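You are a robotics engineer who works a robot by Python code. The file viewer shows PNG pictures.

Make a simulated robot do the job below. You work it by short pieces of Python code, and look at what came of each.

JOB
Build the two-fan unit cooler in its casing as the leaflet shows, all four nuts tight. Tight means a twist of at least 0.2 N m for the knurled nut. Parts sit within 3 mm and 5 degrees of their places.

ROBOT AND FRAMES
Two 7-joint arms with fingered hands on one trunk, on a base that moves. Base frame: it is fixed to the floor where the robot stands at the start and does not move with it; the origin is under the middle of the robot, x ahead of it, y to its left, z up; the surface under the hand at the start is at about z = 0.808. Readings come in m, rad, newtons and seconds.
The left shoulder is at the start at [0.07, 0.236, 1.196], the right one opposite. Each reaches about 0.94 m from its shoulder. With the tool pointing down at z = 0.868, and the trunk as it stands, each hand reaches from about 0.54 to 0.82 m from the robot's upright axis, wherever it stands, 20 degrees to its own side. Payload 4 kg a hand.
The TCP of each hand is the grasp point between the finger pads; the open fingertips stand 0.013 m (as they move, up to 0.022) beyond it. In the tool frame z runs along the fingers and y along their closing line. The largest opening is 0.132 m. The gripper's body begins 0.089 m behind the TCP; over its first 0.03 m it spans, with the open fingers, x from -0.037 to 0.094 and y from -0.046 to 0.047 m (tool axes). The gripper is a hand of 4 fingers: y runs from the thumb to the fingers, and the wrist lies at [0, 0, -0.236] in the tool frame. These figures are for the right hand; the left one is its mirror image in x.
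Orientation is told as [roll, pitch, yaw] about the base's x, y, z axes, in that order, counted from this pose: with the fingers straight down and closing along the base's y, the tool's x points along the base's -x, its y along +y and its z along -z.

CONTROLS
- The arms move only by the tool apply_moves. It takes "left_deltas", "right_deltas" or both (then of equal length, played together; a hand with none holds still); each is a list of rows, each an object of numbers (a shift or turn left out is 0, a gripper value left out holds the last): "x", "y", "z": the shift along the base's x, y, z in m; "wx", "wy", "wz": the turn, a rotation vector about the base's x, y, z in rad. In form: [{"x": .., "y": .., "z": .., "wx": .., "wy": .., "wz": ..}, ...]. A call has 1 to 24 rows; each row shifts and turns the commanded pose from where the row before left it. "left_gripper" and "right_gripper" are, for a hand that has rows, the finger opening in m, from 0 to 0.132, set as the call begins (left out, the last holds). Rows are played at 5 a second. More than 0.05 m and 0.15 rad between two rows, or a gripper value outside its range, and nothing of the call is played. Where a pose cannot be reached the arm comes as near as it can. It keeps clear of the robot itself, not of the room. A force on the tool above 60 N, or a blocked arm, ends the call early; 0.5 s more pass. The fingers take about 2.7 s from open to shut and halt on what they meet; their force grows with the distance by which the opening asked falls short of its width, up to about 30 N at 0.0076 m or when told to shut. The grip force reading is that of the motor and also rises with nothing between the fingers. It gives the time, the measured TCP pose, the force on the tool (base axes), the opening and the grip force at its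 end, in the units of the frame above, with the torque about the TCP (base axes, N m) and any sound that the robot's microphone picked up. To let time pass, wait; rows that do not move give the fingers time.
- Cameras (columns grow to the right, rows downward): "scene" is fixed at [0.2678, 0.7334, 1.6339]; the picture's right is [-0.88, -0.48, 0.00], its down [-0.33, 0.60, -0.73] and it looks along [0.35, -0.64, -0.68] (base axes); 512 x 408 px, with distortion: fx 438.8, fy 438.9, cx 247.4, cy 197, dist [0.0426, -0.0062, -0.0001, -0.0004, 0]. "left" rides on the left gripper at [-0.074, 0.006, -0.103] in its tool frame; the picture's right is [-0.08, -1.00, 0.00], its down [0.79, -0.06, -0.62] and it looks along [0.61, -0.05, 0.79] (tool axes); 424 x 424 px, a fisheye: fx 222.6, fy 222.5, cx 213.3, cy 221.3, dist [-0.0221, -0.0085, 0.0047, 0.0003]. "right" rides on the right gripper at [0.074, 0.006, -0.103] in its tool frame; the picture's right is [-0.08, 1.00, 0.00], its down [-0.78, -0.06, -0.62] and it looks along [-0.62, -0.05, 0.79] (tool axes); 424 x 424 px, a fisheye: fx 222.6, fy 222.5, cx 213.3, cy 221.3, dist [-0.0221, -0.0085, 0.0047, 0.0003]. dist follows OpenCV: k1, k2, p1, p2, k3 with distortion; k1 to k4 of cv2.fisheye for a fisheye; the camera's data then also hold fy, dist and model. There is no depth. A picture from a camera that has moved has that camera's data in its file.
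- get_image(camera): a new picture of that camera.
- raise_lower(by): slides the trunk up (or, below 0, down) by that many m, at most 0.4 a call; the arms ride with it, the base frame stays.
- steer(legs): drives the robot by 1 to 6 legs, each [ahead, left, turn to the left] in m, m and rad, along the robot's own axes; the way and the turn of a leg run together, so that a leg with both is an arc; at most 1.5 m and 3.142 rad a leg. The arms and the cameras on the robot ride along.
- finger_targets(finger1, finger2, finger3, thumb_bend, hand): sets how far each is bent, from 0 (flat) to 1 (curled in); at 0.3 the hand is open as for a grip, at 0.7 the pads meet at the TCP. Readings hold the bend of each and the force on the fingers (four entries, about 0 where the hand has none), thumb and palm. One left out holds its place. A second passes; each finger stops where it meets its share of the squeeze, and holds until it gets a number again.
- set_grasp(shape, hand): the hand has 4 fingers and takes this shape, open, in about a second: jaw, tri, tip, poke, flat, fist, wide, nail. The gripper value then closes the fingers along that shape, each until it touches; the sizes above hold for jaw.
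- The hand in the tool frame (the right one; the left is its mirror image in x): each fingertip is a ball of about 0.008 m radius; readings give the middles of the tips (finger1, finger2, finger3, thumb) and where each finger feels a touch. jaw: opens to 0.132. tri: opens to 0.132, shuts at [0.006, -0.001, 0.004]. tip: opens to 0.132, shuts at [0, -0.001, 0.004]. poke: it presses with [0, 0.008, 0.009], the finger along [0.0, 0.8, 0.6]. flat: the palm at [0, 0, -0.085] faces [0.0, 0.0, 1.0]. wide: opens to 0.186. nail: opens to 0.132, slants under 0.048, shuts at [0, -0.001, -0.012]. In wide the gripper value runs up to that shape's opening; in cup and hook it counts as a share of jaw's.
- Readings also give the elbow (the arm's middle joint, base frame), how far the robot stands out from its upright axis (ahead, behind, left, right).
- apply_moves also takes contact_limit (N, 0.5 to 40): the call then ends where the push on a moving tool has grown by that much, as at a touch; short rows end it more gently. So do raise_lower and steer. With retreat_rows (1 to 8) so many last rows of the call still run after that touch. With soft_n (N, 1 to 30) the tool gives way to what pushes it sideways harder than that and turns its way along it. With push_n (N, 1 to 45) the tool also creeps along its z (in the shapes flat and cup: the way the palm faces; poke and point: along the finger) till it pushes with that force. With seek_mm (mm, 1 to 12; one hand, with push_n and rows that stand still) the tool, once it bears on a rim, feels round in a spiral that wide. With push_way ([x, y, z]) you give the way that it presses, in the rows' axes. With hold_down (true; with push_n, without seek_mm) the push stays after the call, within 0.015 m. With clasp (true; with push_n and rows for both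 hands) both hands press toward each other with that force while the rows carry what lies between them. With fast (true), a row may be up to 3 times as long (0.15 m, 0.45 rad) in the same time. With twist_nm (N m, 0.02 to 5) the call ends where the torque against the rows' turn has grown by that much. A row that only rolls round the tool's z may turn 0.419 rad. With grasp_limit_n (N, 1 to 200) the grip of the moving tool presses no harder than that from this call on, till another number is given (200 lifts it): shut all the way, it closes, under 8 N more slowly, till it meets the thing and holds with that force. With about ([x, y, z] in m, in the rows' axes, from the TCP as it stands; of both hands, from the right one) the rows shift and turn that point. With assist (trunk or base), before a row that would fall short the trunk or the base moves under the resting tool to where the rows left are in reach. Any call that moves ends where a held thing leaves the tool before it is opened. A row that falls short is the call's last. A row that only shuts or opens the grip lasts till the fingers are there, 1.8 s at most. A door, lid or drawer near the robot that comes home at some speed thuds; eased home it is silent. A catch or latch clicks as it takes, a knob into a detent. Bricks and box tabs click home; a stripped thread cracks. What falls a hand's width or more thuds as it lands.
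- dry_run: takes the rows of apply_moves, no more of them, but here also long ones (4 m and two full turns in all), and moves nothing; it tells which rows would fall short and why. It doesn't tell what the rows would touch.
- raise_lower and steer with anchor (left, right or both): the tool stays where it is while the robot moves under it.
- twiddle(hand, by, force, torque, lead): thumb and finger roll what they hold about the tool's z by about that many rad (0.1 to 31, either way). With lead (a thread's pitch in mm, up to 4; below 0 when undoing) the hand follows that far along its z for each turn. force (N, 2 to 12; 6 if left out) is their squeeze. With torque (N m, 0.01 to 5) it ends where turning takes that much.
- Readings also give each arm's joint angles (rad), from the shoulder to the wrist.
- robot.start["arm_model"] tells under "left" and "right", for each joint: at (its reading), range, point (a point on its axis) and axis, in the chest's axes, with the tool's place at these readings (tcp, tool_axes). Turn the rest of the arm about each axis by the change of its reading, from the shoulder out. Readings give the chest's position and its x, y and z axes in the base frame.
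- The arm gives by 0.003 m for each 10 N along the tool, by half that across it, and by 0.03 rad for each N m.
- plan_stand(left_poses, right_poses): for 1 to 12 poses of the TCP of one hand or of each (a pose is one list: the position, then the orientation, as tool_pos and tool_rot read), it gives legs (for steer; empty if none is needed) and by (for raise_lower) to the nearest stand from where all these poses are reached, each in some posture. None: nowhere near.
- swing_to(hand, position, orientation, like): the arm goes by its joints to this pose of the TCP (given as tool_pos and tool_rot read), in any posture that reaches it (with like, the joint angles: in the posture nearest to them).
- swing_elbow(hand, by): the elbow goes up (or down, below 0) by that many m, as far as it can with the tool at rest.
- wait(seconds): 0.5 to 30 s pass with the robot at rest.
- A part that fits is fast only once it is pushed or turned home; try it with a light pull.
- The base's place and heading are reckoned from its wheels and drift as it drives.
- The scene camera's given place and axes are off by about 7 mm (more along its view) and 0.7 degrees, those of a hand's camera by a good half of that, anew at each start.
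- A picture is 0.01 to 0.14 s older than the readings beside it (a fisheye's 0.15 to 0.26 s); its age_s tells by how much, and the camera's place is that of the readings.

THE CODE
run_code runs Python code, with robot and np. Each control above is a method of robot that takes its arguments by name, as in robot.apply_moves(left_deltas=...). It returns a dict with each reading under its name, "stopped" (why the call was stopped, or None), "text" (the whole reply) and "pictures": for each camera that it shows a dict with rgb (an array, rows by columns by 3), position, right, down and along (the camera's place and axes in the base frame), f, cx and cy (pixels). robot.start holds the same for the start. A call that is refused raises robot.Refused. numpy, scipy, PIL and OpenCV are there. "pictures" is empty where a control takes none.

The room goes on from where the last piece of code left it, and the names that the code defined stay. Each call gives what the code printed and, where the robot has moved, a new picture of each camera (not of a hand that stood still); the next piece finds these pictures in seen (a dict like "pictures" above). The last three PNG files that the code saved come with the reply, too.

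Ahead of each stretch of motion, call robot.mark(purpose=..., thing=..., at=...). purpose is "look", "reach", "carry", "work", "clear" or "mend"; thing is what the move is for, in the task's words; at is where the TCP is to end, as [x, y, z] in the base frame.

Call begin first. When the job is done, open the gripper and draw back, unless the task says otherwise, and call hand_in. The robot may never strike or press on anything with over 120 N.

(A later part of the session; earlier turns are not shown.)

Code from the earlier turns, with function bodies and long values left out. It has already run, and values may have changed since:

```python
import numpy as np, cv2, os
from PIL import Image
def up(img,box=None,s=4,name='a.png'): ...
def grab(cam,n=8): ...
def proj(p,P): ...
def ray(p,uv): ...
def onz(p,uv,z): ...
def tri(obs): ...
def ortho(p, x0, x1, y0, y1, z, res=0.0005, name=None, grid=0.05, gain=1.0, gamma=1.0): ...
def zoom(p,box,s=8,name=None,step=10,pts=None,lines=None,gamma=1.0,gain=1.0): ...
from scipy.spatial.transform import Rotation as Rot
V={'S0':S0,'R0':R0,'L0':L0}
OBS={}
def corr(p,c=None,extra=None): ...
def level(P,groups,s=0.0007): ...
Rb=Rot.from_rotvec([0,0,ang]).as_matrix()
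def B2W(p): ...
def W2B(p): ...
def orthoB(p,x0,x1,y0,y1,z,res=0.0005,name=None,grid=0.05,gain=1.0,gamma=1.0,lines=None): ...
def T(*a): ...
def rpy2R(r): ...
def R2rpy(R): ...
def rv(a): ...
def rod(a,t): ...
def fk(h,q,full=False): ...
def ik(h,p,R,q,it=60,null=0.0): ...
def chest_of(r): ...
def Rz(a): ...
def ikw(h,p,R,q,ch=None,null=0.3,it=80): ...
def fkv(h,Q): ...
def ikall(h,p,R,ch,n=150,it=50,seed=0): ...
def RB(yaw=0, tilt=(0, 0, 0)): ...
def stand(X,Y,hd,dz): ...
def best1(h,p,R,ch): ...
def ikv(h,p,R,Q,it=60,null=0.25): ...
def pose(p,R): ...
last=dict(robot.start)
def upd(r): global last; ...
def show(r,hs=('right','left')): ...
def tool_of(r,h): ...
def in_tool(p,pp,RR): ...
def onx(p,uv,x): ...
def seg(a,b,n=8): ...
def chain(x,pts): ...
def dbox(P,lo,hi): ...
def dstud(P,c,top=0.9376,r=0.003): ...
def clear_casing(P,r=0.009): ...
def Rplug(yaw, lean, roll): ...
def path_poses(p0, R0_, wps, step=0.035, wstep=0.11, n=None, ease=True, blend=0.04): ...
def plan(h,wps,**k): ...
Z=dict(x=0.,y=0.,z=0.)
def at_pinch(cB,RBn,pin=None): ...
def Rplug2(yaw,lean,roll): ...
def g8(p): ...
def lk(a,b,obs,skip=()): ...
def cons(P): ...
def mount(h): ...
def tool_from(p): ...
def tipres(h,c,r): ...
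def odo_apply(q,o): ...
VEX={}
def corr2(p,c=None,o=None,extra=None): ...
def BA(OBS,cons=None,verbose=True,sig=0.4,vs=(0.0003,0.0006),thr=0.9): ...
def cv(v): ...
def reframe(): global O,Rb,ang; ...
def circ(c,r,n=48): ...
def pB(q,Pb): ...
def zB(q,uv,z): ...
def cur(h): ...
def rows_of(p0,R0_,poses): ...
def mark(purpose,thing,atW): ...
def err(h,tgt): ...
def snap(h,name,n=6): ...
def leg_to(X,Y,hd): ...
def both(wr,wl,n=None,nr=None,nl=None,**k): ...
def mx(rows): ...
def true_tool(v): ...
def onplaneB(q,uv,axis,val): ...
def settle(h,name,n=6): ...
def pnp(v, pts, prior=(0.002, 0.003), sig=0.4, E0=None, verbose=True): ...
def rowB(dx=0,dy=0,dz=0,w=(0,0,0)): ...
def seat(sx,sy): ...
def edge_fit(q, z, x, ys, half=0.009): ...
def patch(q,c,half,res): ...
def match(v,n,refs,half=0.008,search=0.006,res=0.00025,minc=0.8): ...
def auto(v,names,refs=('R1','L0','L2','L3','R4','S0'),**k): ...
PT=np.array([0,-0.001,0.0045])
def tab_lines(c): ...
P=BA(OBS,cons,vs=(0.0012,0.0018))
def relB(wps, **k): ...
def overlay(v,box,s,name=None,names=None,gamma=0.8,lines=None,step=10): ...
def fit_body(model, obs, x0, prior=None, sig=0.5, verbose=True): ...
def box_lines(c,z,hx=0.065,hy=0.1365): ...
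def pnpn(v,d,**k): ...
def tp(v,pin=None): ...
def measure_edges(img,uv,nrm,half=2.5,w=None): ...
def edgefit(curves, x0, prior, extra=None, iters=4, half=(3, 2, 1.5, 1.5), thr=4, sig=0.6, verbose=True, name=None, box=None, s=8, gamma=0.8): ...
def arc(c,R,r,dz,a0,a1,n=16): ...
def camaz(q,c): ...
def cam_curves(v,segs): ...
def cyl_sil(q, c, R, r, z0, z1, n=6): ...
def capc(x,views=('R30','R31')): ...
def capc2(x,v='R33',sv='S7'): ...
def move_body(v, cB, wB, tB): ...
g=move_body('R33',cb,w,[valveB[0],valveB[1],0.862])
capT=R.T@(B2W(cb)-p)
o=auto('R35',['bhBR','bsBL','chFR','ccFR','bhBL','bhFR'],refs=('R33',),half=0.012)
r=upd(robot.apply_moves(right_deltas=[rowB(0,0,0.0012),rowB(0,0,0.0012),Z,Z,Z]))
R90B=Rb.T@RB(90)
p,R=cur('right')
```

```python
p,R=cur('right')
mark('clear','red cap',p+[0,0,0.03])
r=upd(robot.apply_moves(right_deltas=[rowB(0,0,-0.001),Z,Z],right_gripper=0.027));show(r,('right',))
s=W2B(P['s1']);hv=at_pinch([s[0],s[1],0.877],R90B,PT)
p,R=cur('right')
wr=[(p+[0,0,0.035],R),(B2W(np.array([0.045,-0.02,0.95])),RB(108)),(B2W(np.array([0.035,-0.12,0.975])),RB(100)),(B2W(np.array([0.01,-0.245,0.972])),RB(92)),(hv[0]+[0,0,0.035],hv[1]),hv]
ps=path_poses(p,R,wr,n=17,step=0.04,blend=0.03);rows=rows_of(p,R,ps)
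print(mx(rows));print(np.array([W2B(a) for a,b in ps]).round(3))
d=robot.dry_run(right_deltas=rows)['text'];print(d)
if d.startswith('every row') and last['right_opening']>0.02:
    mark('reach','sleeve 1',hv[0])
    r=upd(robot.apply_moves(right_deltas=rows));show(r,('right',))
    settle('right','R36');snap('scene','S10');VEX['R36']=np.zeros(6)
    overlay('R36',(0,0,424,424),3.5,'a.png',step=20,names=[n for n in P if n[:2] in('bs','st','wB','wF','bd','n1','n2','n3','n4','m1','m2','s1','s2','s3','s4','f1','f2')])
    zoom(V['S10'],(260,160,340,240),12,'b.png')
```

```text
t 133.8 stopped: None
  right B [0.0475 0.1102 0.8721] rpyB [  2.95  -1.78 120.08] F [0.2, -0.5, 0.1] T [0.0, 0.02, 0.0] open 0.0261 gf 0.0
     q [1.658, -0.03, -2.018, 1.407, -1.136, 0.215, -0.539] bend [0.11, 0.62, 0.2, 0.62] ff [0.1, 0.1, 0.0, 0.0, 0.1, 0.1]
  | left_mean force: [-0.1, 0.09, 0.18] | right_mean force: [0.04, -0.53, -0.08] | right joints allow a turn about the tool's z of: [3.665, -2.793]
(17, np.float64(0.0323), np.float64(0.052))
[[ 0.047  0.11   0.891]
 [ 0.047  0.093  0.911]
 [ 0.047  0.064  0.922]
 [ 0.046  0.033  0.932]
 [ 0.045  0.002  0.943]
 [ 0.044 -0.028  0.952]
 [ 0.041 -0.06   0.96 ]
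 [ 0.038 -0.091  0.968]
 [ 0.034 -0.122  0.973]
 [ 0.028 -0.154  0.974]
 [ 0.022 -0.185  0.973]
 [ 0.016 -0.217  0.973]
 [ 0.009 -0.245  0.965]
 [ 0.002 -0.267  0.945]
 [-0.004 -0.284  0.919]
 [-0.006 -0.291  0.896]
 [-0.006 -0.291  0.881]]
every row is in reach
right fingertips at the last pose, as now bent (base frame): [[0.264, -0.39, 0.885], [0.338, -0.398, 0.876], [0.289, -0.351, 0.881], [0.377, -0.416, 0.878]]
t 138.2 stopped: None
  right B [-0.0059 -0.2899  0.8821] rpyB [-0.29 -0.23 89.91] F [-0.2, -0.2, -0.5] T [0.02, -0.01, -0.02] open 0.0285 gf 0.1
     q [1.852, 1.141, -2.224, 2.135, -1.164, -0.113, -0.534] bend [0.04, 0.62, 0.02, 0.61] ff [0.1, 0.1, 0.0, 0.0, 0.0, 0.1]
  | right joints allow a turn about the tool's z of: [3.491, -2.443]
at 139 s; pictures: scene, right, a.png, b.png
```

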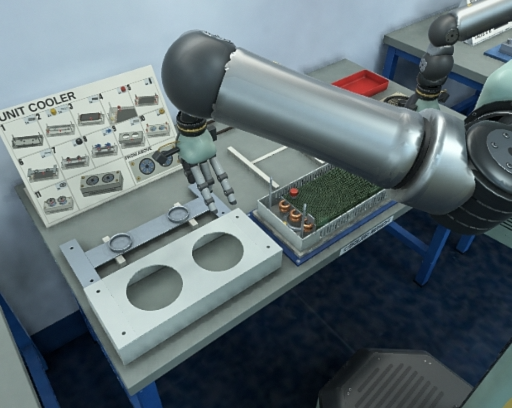

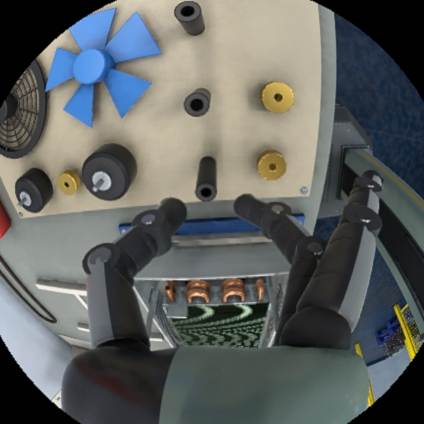

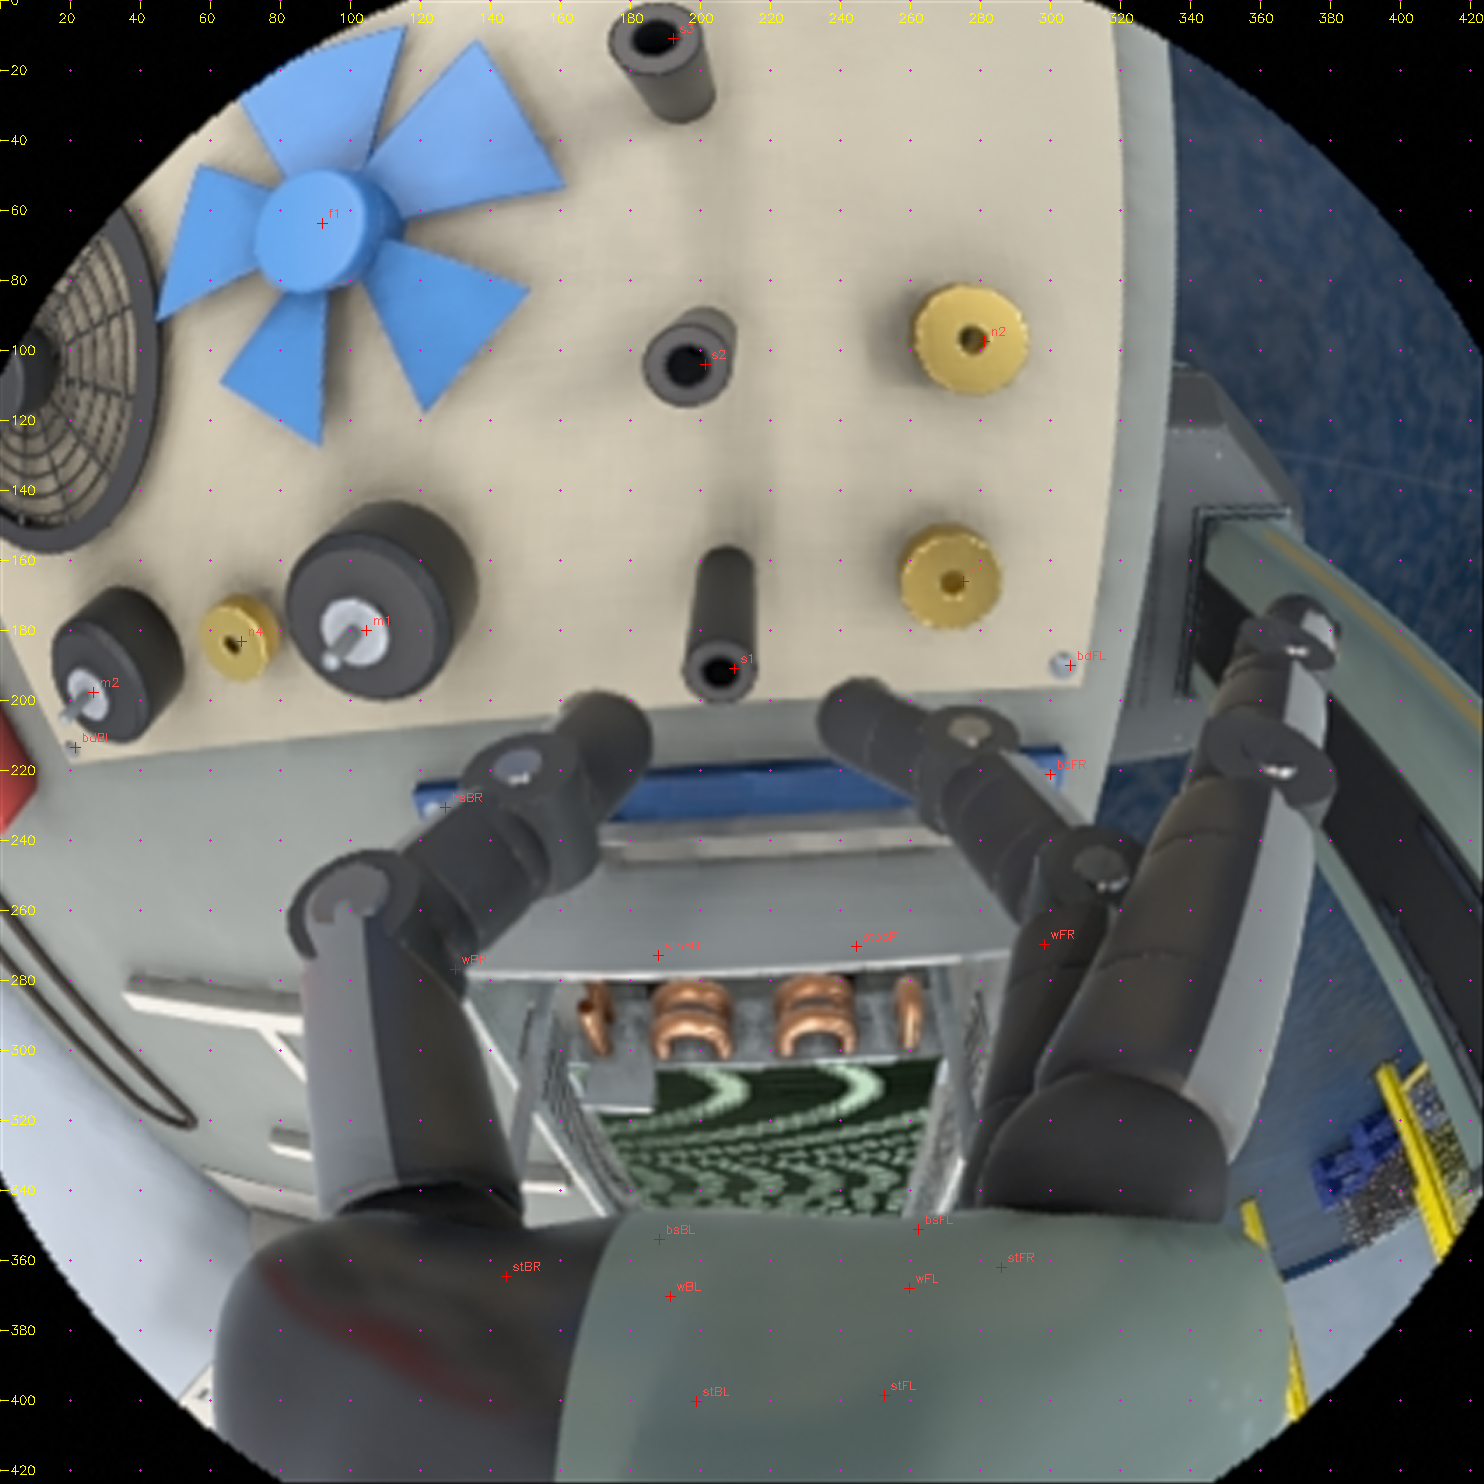

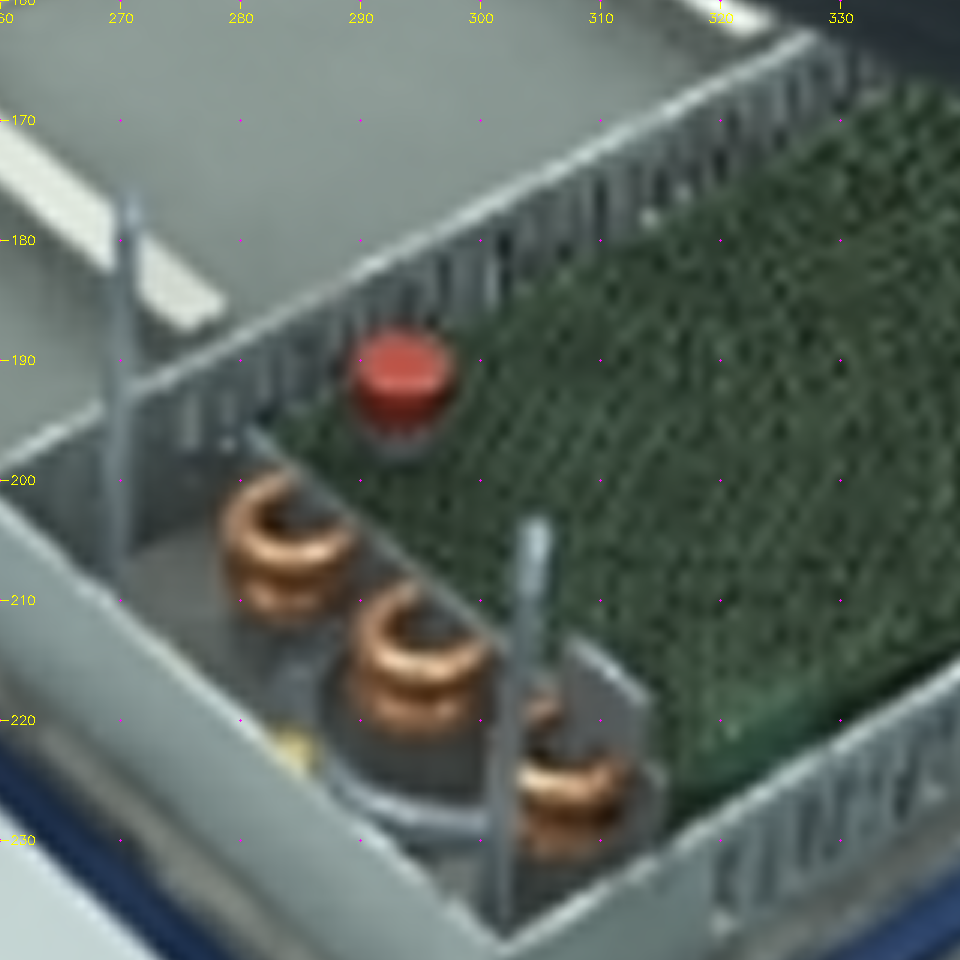

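```python
o=dict(s1=(205.6,191.7),s2=(196.3,104.2),s3=(187.2,10.8),n1=(272.3,166.5),n2=(277.8,97.0),n4=(66.4,184.0),m1=(101.3,180.5),m2=(25,198.3),bdFL=(303.4,189.6),bdBL=(20.3,213.7),f1=(88.8,66))
pnpn('R36',o);tp('R36')
def slc(x,v='R36'):
    q=cv(v);I=np.eye(3);out=[]
    for k,n in enumerate(('s1','s2')):
        c=np.array([x[2*k],x[2*k+1],x[4]]);az=camaz(q,c)
        out+=[(v,pB(q,arc(c,I,x[5],0,az+100,az+260))),(v,pB(q,arc(c,I,x[6],0,0,360,24))),(v,pB(q,arc(c,I,x[5],0.808-x[4],az-70,az+70)))]
        if k==0: out+=[(v,pB(q,l)) for l in cyl_sil(q,c,I,x[5],-0.045,-0.01)]
    return out
xs=edgefit(slc,[-0.005,-0.2906,-0.005,-0.3505,0.8575,0.0068,0.0036],[.001]*7,name='a.png',box={'R36':(175,80,225,210)},s=10,thr=3)
```

```text
R36 pnp [-2.4  1.3 -0.6  0.3  0.5 -0.8] sd [0.3 0.4 0.3 2.3 1.6 1.1] res [[0.1, -0.2], [0.1, 0.1], [-0.2, 0.2], [-0.1, -0.2], [-0.1, 0.3], [0.2, -0.1], [0.4, 0.1], [-0.2, -0.1], [0.0, 0.5], [-0.0, 0.2], [-0.3, -1.2]]
R36 pinch B [-0.0077 -0.2897  0.8771] rpy [-0.25 -0.24 89.91]
x [  -4.9 -290.1   -5.  -350.4  857.4    7.4    3.8] sd [0.1 0.2 0.1 0.1 0.4 0.1 0.1]
 per curve (n,mean,rms) [(16, -0.01, 0.12), (24, -0.06, 0.13), (16, -0.02, 0.08), (6, -0.06, 0.17), (6, 0.04, 0.18), (16, 0.07, 0.16), (24, 0.06, 0.18), (16, -0.02, 0.1)]
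at 139 s; pictures: a.png
```

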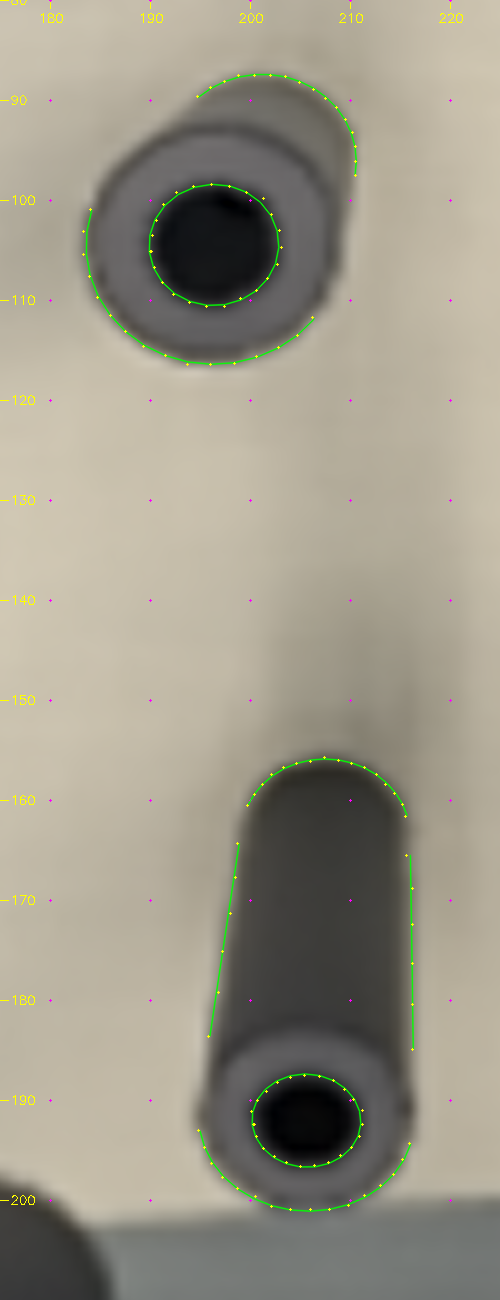

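```python
cnt={'right':36,'left':14,'scene':10}
def nv(h):
    cnt[h]+=1;return {'right':'R','left':'L','scene':'S'}[h]+str(cnt[h])
def locate(h,names,refs,wait=True,E0=None,half=0.011,minc=0.8,verbose=True,man=None):
    v=nv(h)
    (settle if wait else snap)(h,v)
    VEX[v]=np.zeros(6) if E0 is None else np.array(E0).copy()
    o=auto(v,names,refs=refs,half=half,minc=minc)
    if man: o.update(man)
    if len(o)<3: print('few points',o);OBS[v]=o;return v
    for it in range(3):
        pnpn(v,o,E0=E0,verbose=False)
        e={n:np.linalg.norm(proj(cv(v),P[n])[0]-o[n]) for n in o};w=max(e,key=e.get)
        if e[w]>1.3 and len(o)>4: del o[w]
        else: break
    pnpn(v,o,E0=E0,verbose=verbose);print('  used',list(o));tp(v);return v
BOARD=['n1','n2','n3','n4','m1','m2','bdFL','bdBL','bdFR','bsFR','bsBR','f1','f2']
def shift_to(v,tB,pin=None):
    p,R=true_tool(v);pin=PT if pin is None else pin
    return np.asarray(tB)-W2B(p+R@pin)
sB=np.array([-0.005,-0.2903,0.8495])
g=at_pinch(sB,R90B,PT);p,R=true_tool('R36')
mark('reach','sleeve 1',g[0])
r=upd(robot.apply_moves(right_deltas=rows_of(p,R,path_poses(p,R,[g],n=3))));show(r,('right',))
v=locate('right',BOARD+['s1','s2'],('R36',),E0=VEX['R36'])
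d=shift_to(v,sB);print(d)
if np.abs(d).max()<0.003:
    r=upd(robot.apply_moves(right_deltas=[rowB(*d),Z,Z,Z,Z],right_gripper=0.0,grasp_limit_n=10));show(r,('right',))
    v=locate('right',BOARD+['s2'],(v,'R36'),E0=VEX[v],wait=False)
    overlay(v,(150,150,280,260),8,'a.png')
```

```text
t 139.7 stopped: None
  right B [-0.0049 -0.2908  0.8534] rpyB [ 0.22  0.26 89.95] F [0.6, -0.1, 0.1] T [0.01, 0.0, -0.03] open 0.0285 gf 0.0
     q [1.691, 1.131, -2.131, 2.072, -1.15, -0.166, -0.574] bend [0.04, 0.62, 0.02, 0.61] ff [0.0, 0.0, 0.0, 0.1, 0.0, 0.1]
  | right joints allow a turn about the tool's z of: [3.491, -2.443]
R37 pnp [-1.9  0.7  0.1 -0.6 -0.4 -2.1] sd [0.3 0.3 0.3 2.2 1.8 1.2] res [[-0.1, -0.2], [-0.3, 0.1], [0.3, -0.1], [0.4, 0.4], [-0.2, 0.1], [0.1, 0.6], [-0.4, -1.1], [0.1, -0.4], [0.0, 0.2]]
  used ['n1', 'n2', 'n4', 'm1', 'm2', 'bdFL', 'f1', 's1', 's2']
R37 pinch B [-0.0056 -0.2909  0.8493] rpy [ 0.15  0.28 89.82]
[0.0006 0.0006 0.0002]
t 142.3 stopped: None
  right B [-0.0044 -0.2888  0.855 ] rpyB [ 0.19  0.12 89.93] F [0.0, 0.1, 1.6] T [0.01, -0.06, 0.01] open 0.0115 gf 5.1
     q [1.693, 1.129, -2.131, 2.072, -1.148, -0.166, -0.572] bend [0.19, 0.68, 0.19, 0.66] ff [0.1, 4.0, 0.0, 0.0, 3.9, 0.1]
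  | left_mean force: [0.02, -0.17, 0.14] | right_mean force: [0.01, -0.3, 0.32] | right_touch: [-, [-0.0017, 0.006, 0.0045], -, [-0.0018, -0.0088, 0.0031]] | right joints allow a turn about the tool's z of: [3.491, -2.443]
R38 pnp [-2.5 -0.3 -1.1 -2.  -0.3 -2.4] sd [0.3 0.3 0.3 2.3 1.8 1.2] res [[-0.0, -0.3], [-0.3, 0.1], [0.4, -0.0], [0.5, 0.2], [-0.0, 0.1], [-0.1, 0.4], [-0.5, -0.9], [0.0, 0.0]]
  used ['n1', 'n2', 'n4', 'm1', 'm2', 'bdFL', 'f1', 's2']
R38 pinch B [-0.0053 -0.2902  0.8493] rpy [ 0.12  0.22 89.79]
at 142 s; pictures: scene, right, a.png
```

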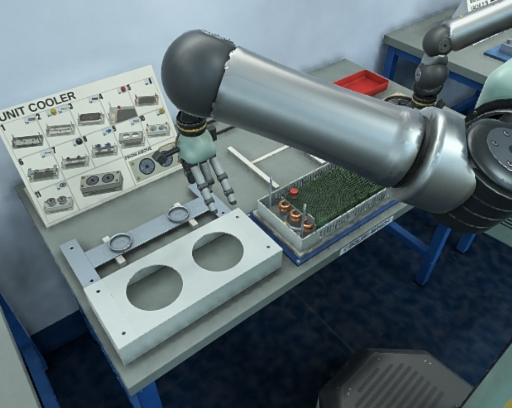

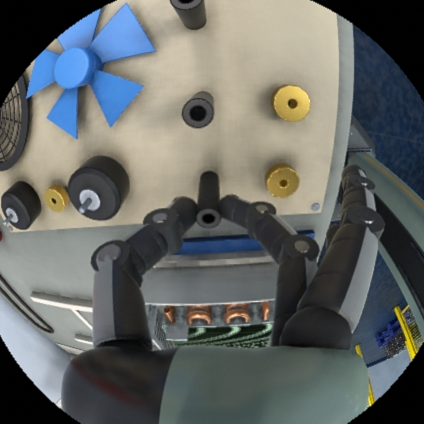

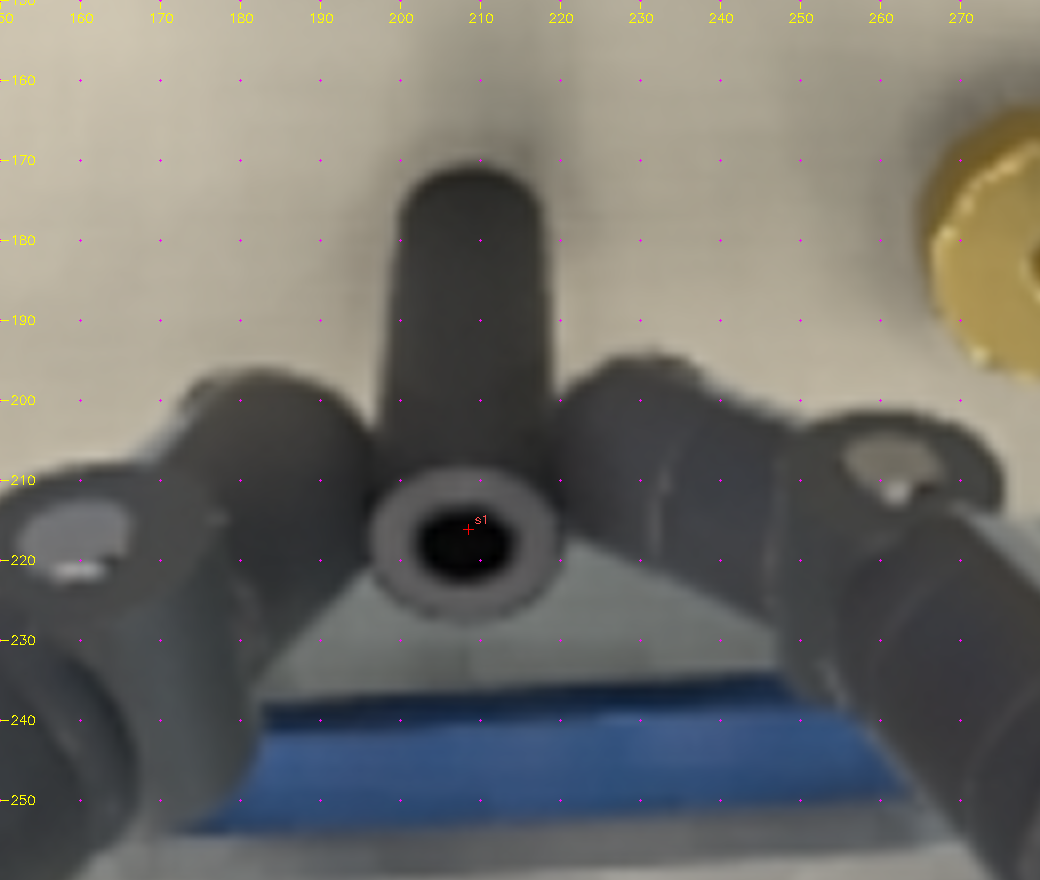

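```python
print(last['right_fingertips'])
def sleeve_curves(v,c,R,stud=False):
    q=cv(v);az=camaz(q,c)
    out=[(v,pB(q,arc(c,R,0.0074,0,az+125,az+235,10))),(v,pB(q,arc(c,R,0.0038,0,0,360,24))),(v,pB(q,arc(c,R,0.0074,-0.0494,az-70,az+70)))]
    return out+[(v,pB(q,l)) for l in cyl_sil(q,c,R,0.0074,-0.047,-0.022,8)]
def fit_sleeve(v,x0=None,name=None,prior=(.0015,.0015,.0008,.04,.04)):
    p,R=true_tool(v)
    if x0 is None:
        top=W2B(p+R@np.array([0,-0.001,-0.0036]));ax=-(Rb.T@R)[:,2];x0=np.r_[top,-ax[1],ax[0]]
    x=edgefit(lambda x:sleeve_curves(v,x[:3],rv([x[3],x[4],0])),x0,prior,name=name,box={v:(180,155,240,235)},s=12,thr=2.5,iters=5,half=(3,2.5,2,1.5))
    Rs=rv([x[3],x[4],0]);bot=x[:3]+Rs@[0,0,-0.0494]
    print('top',x[:3].round(4),'bottom',bot.round(4),'tilt deg',np.degrees(x[3:]).round(2),'in tool: top',(R.T@(B2W(x[:3])-p)).round(4),'bot',(R.T@(B2W(bot)-p)).round(4))
    return x,bot
x,bot=fit_sleeve(v)
s=W2B(P['stBL']);hv=at_pinch([s[0],s[1],0.9446+0.012+0.0414],R90B,PT)
mark('carry','sleeve 1',at_pinch([s[0],s[1],0.872],R90B,PT)[0])
r=upd(robot.apply_moves(right_deltas=[Z,rowB(0,0,0.004),rowB(0,0,0.008)]));show(r,('right',))
v=locate('right',BOARD+['s2'],(v,'R36'),E0=VEX[v],wait=False)
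print(last['right_fingertips'])
x,bot=fit_sleeve(v,name='a.png')
```

```text
[[0.0232, 0.0851, -0.001], [0.0003, 0.0118, 0.0043], [-0.0231, 0.0865, -0.0008], [0.0002, -0.0152, 0.0036]]
x [  -4.7 -289.1  857.6  -11.2   -4.1] sd [0.1 0.5 0.7 6.3 3.9]
 per curve (n,mean,rms) [(10, 0.23, 0.25), (24, -0.14, 0.24), (16, 0.02, 0.14), (8, -0.14, 0.26), (8, 0.05, 0.24)]
top [-0.0047 -0.2891  0.8576] bottom [-0.0045 -0.2897  0.8082] tilt deg [-0.64 -0.23] in tool: top [-0.0011 -0.0016 -0.0038] bot [-0.0007 -0.0019  0.0456]
t 143.4 stopped: None
  right B [-0.0038 -0.2913  0.8658] rpyB [ 0.19  0.1  89.94] F [0.3, -0.5, 1.0] T [-0.02, 0.03, 0.0] open 0.0115 gf 4.4
     q [1.716, 1.143, -2.117, 2.093, -1.182, -0.15, -0.562] bend [0.21, 0.68, 0.2, 0.66] ff [0.1, 3.7, 0.1, 0.0, 3.7, 0.0]
  | right_touch: [-, [-0.0004, 0.0054, 0.0049], -, [-0.0008, -0.0088, 0.0042]] | right joints allow a turn about the tool's z of: [3.491, -2.443]
R39 pnp [-2.1  2.3 -0.7 -1.5 -0.5 -2.1] sd [0.3 0.4 0.3 2.3 1.7 1.1] res [[-0.2, -0.1], [-0.2, 0.1], [0.2, -0.2], [0.4, 0.0], [0.0, 0.1], [-0.0, 0.5], [0.2, 0.3], [-0.4, -0.9], [0.0, 0.1]]
  used ['n1', 'n2', 'n4', 'm1', 'm2', 'bdFL', 'bdBL', 'f1', 's2']
R39 pinch B [-0.0054 -0.2902  0.8604] rpy [ 0.12  0.16 89.82]
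[[0.0229, 0.0831, 0.0016], [0.0003, 0.0118, 0.0043], [-0.0227, 0.0841, 0.0013], [0.0002, -0.0152, 0.0036]]
x [  -4.7 -288.9  868.5  -29.1   -7.8] sd [0.1 0.5 0.7 6.4 4. ]
 per curve (n,mean,rms) [(9, 0.21, 0.81), (24, -0.2, 0.29), (16, 0.02, 0.22), (8, -0.14, 0.28), (8, 0.14, 0.3)]
top [-0.0047 -0.2889  0.8685] bottom [-0.0043 -0.2903  0.8191] tilt deg [-1.67 -0.44] in tool: top [-0.0013 -0.0017 -0.0036] bot [ 0.     -0.0022  0.0458]
at 143 s; pictures: scene, right, a.png
```

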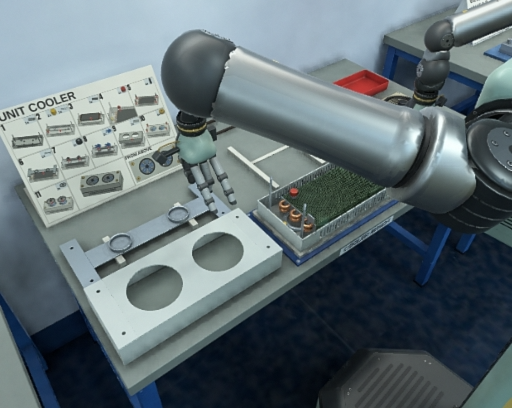

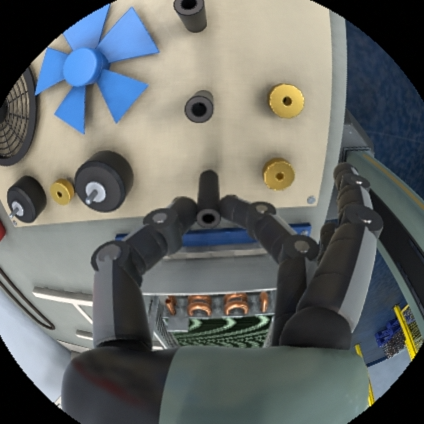

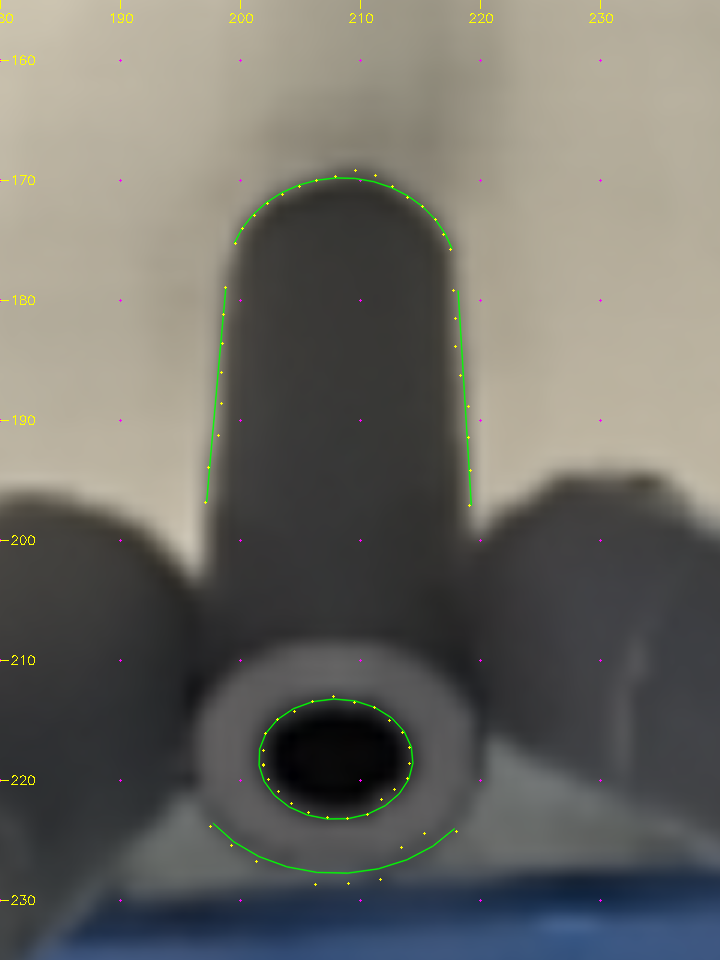

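```python
def inhand(v,PB):
    p,R=true_tool(v);return R.T@(B2W(np.asarray(PB,float))-p)
def place_pose(v,x,bot,tB,yaw=0):
    # tool pose that stands the held axis upright with its bottom at tB
    w=Rot.from_matrix(Rz(np.radians(yaw))@rv([x[3],x[4],0]).T).as_rotvec();return move_body(v,bot,w,tB)
s=W2B(P['stBL']);hv=place_pose(v,x,bot,[s[0],s[1],0.9446+0.008])
print(W2B(hv[0]))
p,R=true_tool(v)
wr=[(p+[0,0,0.05],R),(B2W(np.array([0.005,-0.25,0.975])),R),(B2W(np.array([0.02,-0.12,0.99])),hv[1]),(hv[0]+Rb@np.array([-0.005,-0.04,0.008]),hv[1]),hv]
ps=path_poses(p,R,wr,n=18,step=0.04,blend=0.025);rows=rows_of(p,R,ps)
print(mx(rows));print(np.array([W2B(a) for a,b in ps]).round(3))
d=robot.dry_run(right_deltas=rows)['text'];print(d)
botT=inhand(v,bot);topT=inhand(v,x[:3])
if d.startswith('every row'):
    r=upd(robot.apply_moves(right_deltas=rows));show(r,('right',))
    v=locate('right',['bhBR','bsBL','chFR','ccFR','bhBL','bhFR','chBR','bsFL','chBL','bhFL'],('R33','L13','L0','L2','L3','S0'))
    snap('left','L15');snap('scene','S11');cnt['left']=15;cnt['scene']=11
    overlay(v,(0,0,424,424),3.5,'a.png',step=20,names=[n for n in P if n[:2] in('bs','st','wB','wF','ch','cc','bh','bd','pl')])
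    Image.fromarray(np.hstack([zoom(V['L15'],(125,270,205,350),10,step=5,gamma=0.8),zoom(V['S11'],(250,145,290,185),20,step=5,gamma=0.8)])).save('b.png')
```

```text
[0.0584 0.1773 0.9984]
(18, np.float64(0.033), np.float64(0.008))
[[-0.006 -0.29   0.885]
 [-0.005 -0.286  0.916]
 [-0.001 -0.271  0.944]
 [ 0.004 -0.25   0.968]
 [ 0.008 -0.222  0.978]
 [ 0.012 -0.189  0.982]
 [ 0.016 -0.157  0.986]
 [ 0.02  -0.124  0.989]
 [ 0.024 -0.091  0.992]
 [ 0.028 -0.059  0.994]
 [ 0.032 -0.026  0.996]
 [ 0.036  0.007  0.998]
 [ 0.041  0.039  1.   ]
 [ 0.045  0.072  1.002]
 [ 0.049  0.105  1.004]
 [ 0.053  0.137  1.005]
 [ 0.057  0.163  1.001]
 [ 0.058  0.177  0.998]]
every row is in reach
right fingertips at the last pose, as now bent (base frame): [[0.527, 0.004, 0.999], [0.601, -0.004, 0.995], [0.544, 0.047, 1.0], [0.626, -0.015, 0.996]]
t 147.9 stopped: None
  right B [0.0637 0.1778 0.9989] rpyB [ 0.59 -1.6  90.07] F [0.5, 1.1, -0.4] T [-0.01, 0.03, -0.01] open 0.0109 gf 5.0
     q [1.873, -0.162, -1.909, 1.283, -1.246, 0.403, -0.003] bend [0.21, 0.67, 0.21, 0.66] ff [0.0, 3.2, 0.0, 0.0, 3.4, 0.0]
  | right_touch: [-, [-0.0011, 0.0056, 0.0052], -, [-0.0017, -0.0092, 0.0034]] | right joints allow a turn about the tool's z of: [3.142, -2.793]
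R40 pnp [-1.2  1.4 -2.   0.2 -0.1  1.4] sd [1.1 1.  1.2 2.7 2.4 2.2] res [[-0.1, -0.1], [1.1, 0.2], [-3.1, -0.3], [0.4, 0.1]]
  used ['bhBR', 'chFR', 'ccFR', 'bhFR']
R40 pinch B [0.0627 0.1787 0.9924] rpy [ 0.6  -1.59 90.16]
at 148 s; pictures: scene, right, a.png, b.png
```

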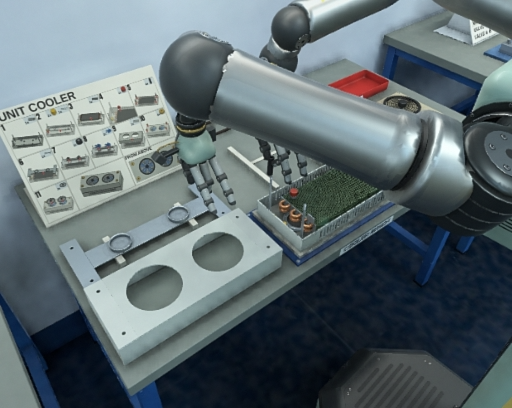

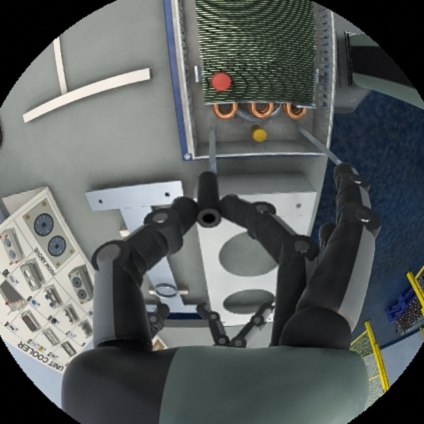

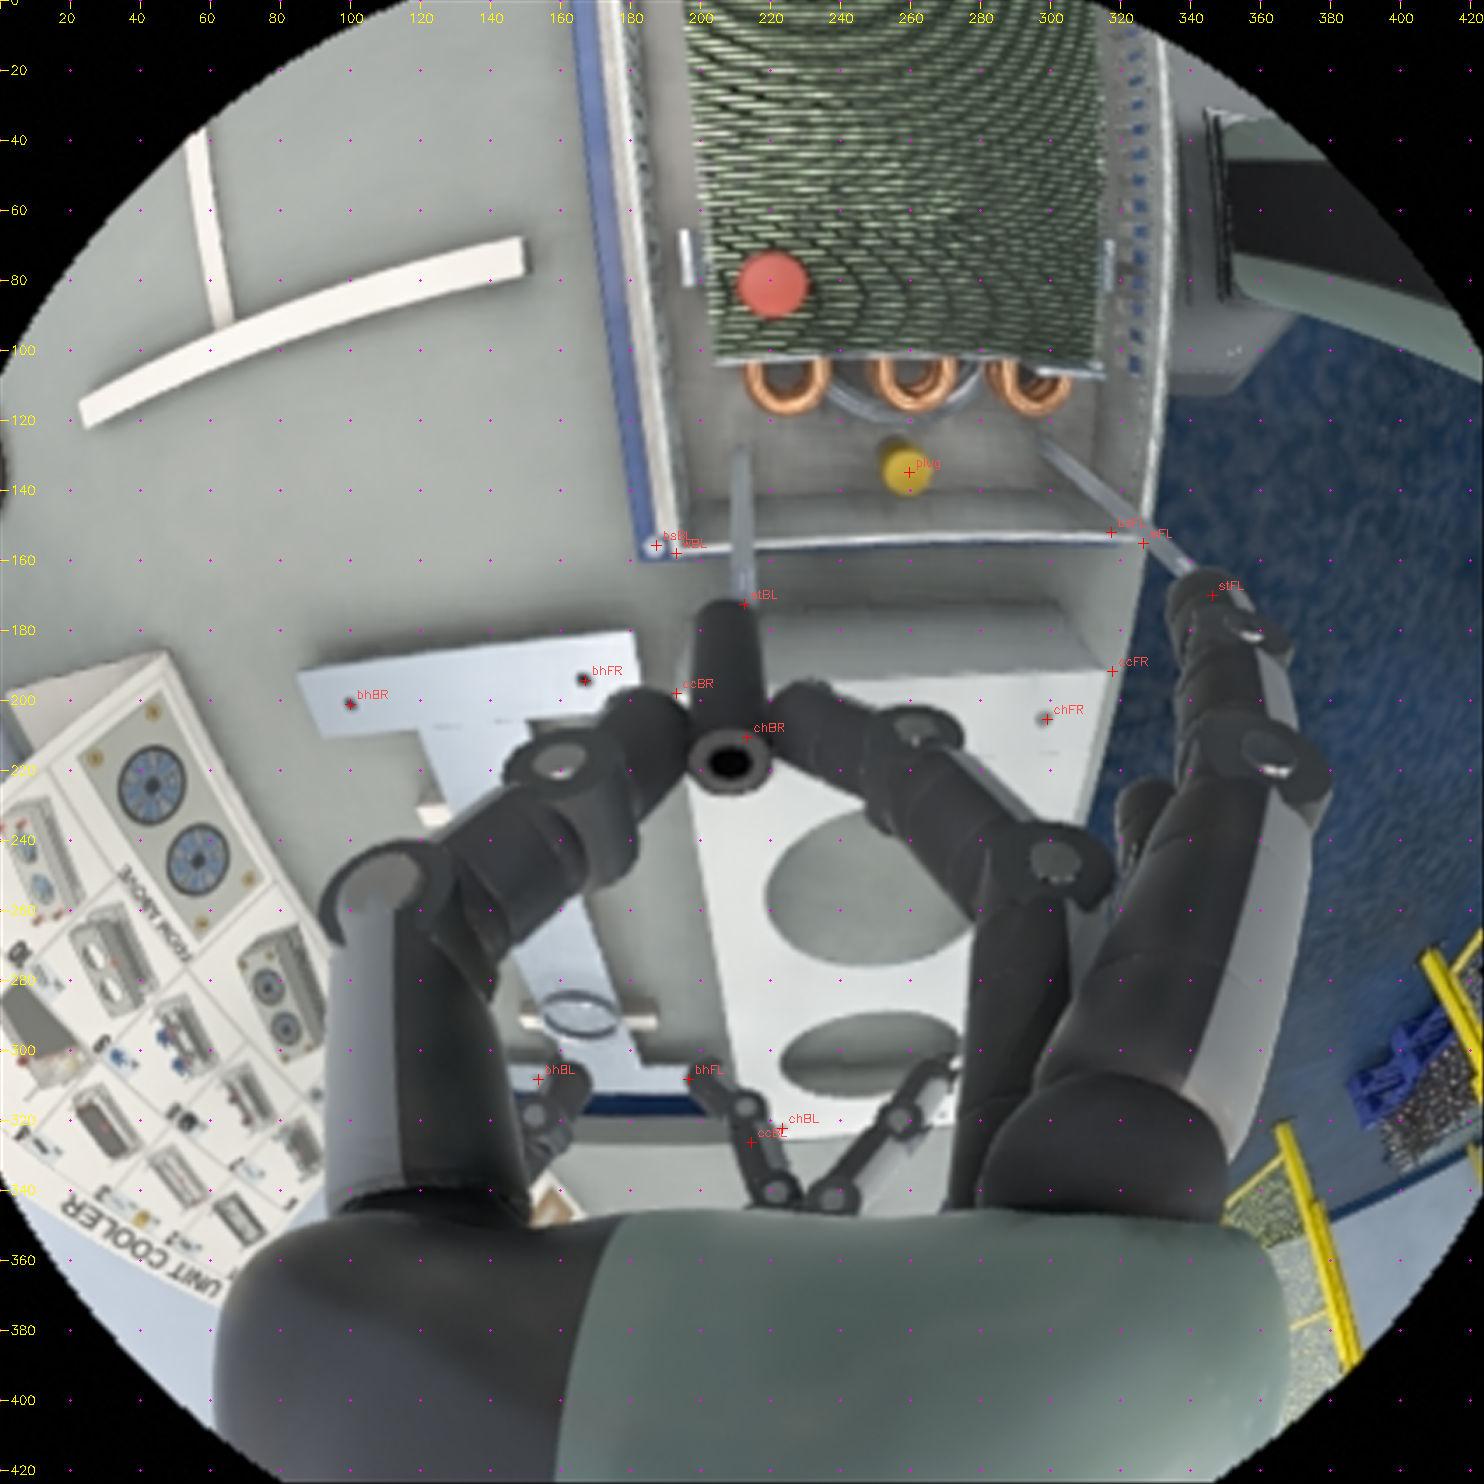

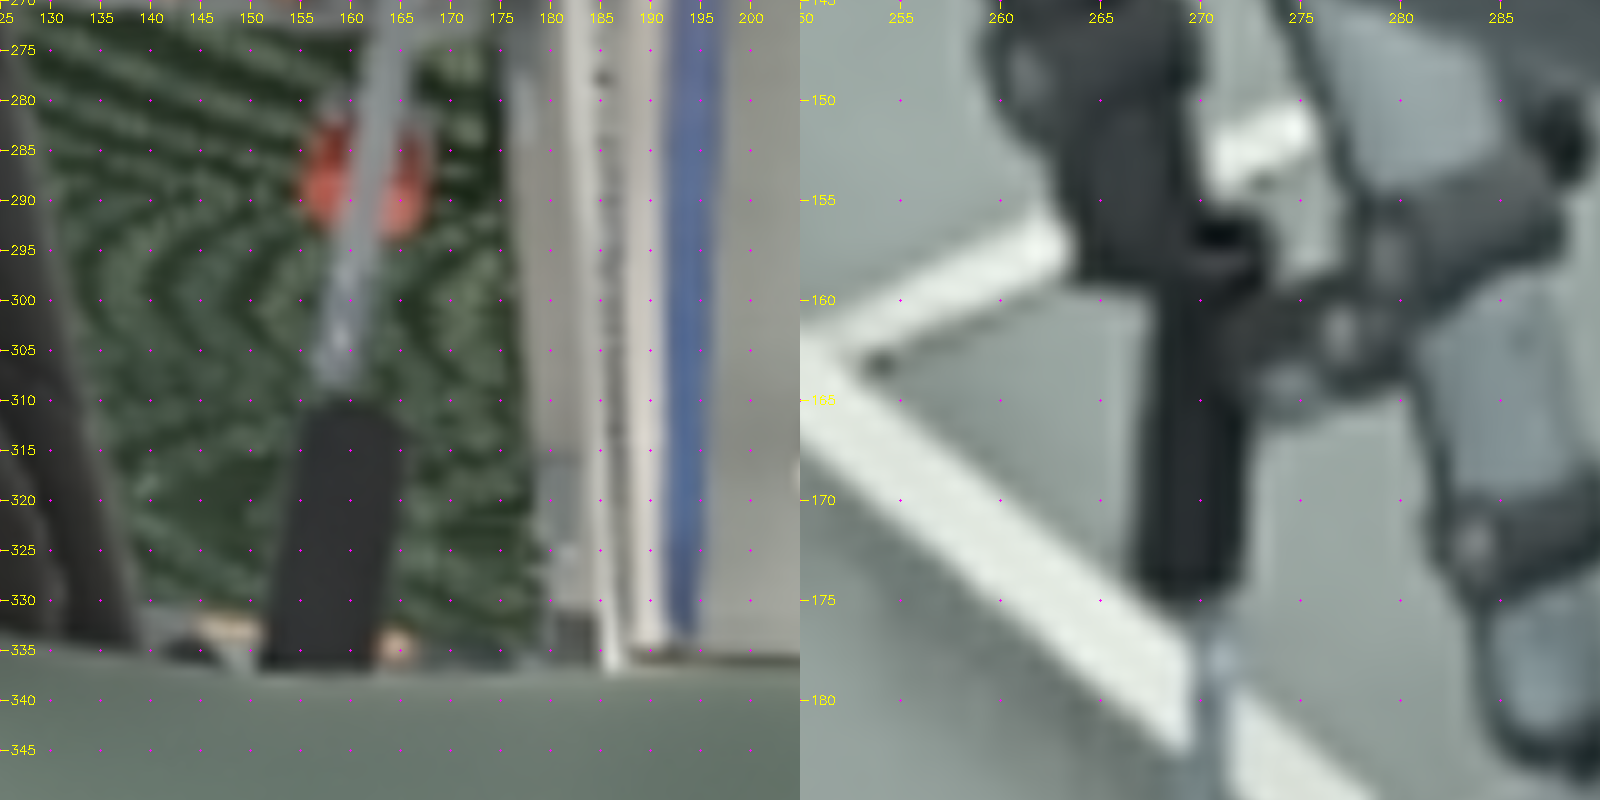

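```python
def refine_cam(v,pts,segs=(),studs=(),E0=None,name=None,box=None,s=5,prior=(0.002,0.003),thr=3):
    # pts: name->uv ; segs: list of (A,B) straight edges in B ; studs: (name,z0,z1)
    E0=np.zeros(6) if E0 is None else np.asarray(E0);x0=VEX.get(v,E0).copy()
    X=np.array([P[n] for n in pts]);uv=np.array([pts[n] for n in pts],float);pr=np.array([prior[0]]*3+[prior[1]]*3)
    def cur_(e):
        q=corr2(V[v],extra=e);out=[(v,pB(q,seg(a,b,14))) for a,b in segs]
        for n,z0,z1 in studs:
            c=W2B(P[n]);c[2]=0
            out+=[(v,pB(q,l)) for l in cyl_sil(q,c,np.eye(3),RSTUD,z0,z1,10)]
        return out
    ex=lambda e:np.concatenate([((proj(corr2(V[v],extra=e),X)-uv)/0.4).ravel(),(e-E0)/pr]) if len(X) else (e-E0)/pr
    e=edgefit(cur_,x0,pr*3,extra=ex,name=name,box={v:box} if box else None,s=s,half=(2,1.5,1.2,1.2),thr=thr,sig=0.7)
    VEX[v]=e;OBS[v]=dict(pts)
    if len(X): print(' pts',{n:(proj(cv(v),P[n])[0]-pts[n]).round(1).tolist() for n in pts})
    return tp(v)
RSTUD=0.003
WZ=0.8605;WX=0.0845;WY=0.2002
def blob(v,uv,r=5,dark=False,ch=None):
    # centre of a small bright or dark spot
    im=np.asarray(V[v]['rgb'],float);g=im.mean(2) if ch is None else im@np.asarray(ch,float)
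    u=np.array(uv,float)
    for _ in range(4):
        vv,uu=np.mgrid[int(u[1]-r-1):int(u[1]+r+3),int(u[0]-r-1):int(u[0]+r+3)];d=np.hypot(uu-u[0],vv-u[1]);a=g[vv,uu]*(-1 if dark else 1)
        bg=np.median(a[(d>r-0.8)&(d<r+1)]);pk=np.percentile(a[d<r*0.6],85);w=np.clip((a-bg)/(pk-bg+1e-9),0,1);w=np.clip((w-0.25)/0.5,0,1)*(d<r)
        u=np.array([(w*uu).sum(),(w*vv).sum()])/w.sum()
    return tuple(u.round(2))
v='R40'
o=dict(bhBR=blob(v,(99.8,201),4,True),bhFR=blob(v,(166.8,194),4.5,True),chFR=blob(v,(298.2,205.3),4.5,True),bsBL=(186.7,155.8),plug=(259.4,135.0));print(o)
pnpn(v,o)
refine_cam(v,o,segs=[([-WX,0.07,WZ],[-WX,0.19,WZ]),([0.05,WY,WZ],[-0.07,WY,WZ])],studs=[('stBL',0.86,0.925),('stFL',0.84,0.92)],name='a.png',box=(150,40,360,220),s=7)
x,bot=fit_sleeve(v,name='b.png')
print('offset',(W2B(P['stBL'])-bot).round(4))
capuv=blob(v,(220.7,81.3),13,ch=(1,-0.5,-0.5));print(capuv,zB(cv(v),capuv,0.872))
```

```text
{'bhBR': (np.float64(100.11), np.float64(201.08)), 'bhFR': (np.float64(166.72), np.float64(194.14)), 'chFR': (np.float64(298.08), np.float64(205.26)), 'bsBL': (186.7, 155.8), 'plug': (259.4, 135.0)}
R40 pnp [-1.8  0.9 -0.5  0.7  1.2  1. ] sd [0.9 0.9 0.9 2.7 2.5 2.1] res [[-0.2, -0.1], [0.1, -0.0], [0.2, -0.0], [0.3, 0.0], [-0.4, 0.1]]
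x [-1.5  1.2 -2.   0.9  0.2  1.2] sd [0.5 0.7 0.6 2.6 1.8 1.7]
 per curve (n,mean,rms) [(13, -0.26, 0.58), (14, 0.13, 0.18), (10, 0.19, 0.21), (10, -0.26, 0.35), (10, 0.19, 0.29), (9, -0.29, 0.4)]
 pts {'bhBR': [-0.3, 0.0], 'bhFR': [0.2, 0.1], 'chFR': [0.9, 0.3], 'bsBL': [0.5, 0.0], 'plug': [0.2, 0.1]}
R40 pinch B [0.0626 0.1785 0.9924] rpy [ 0.64 -1.63 90.15]
x [  63.   179.7 1000.    24.2  -26.2] sd [0.1 0.6 0.7 6.7 4. ]
 per curve (n,mean,rms) [(10, 0.01, 0.14), (24, -0.14, 0.19), (16, -0.01, 0.19), (8, -0.25, 0.43), (8, 0.2, 0.27)]
top [0.063  0.1797 1.    ] bottom [0.0643 0.1809 0.9507] tilt deg [ 1.39 -1.5 ] in tool: top [-0.0015 -0.0013 -0.0031] bot [-0.0013 -0.0032  0.0463]
offset [-0.0041 -0.0025 -0.006 ]
(np.float64(220.52), np.float64(81.37)) [[0.0465 0.1112 0.872 ]]
at 148 s; pictures: a.png, b.png
```

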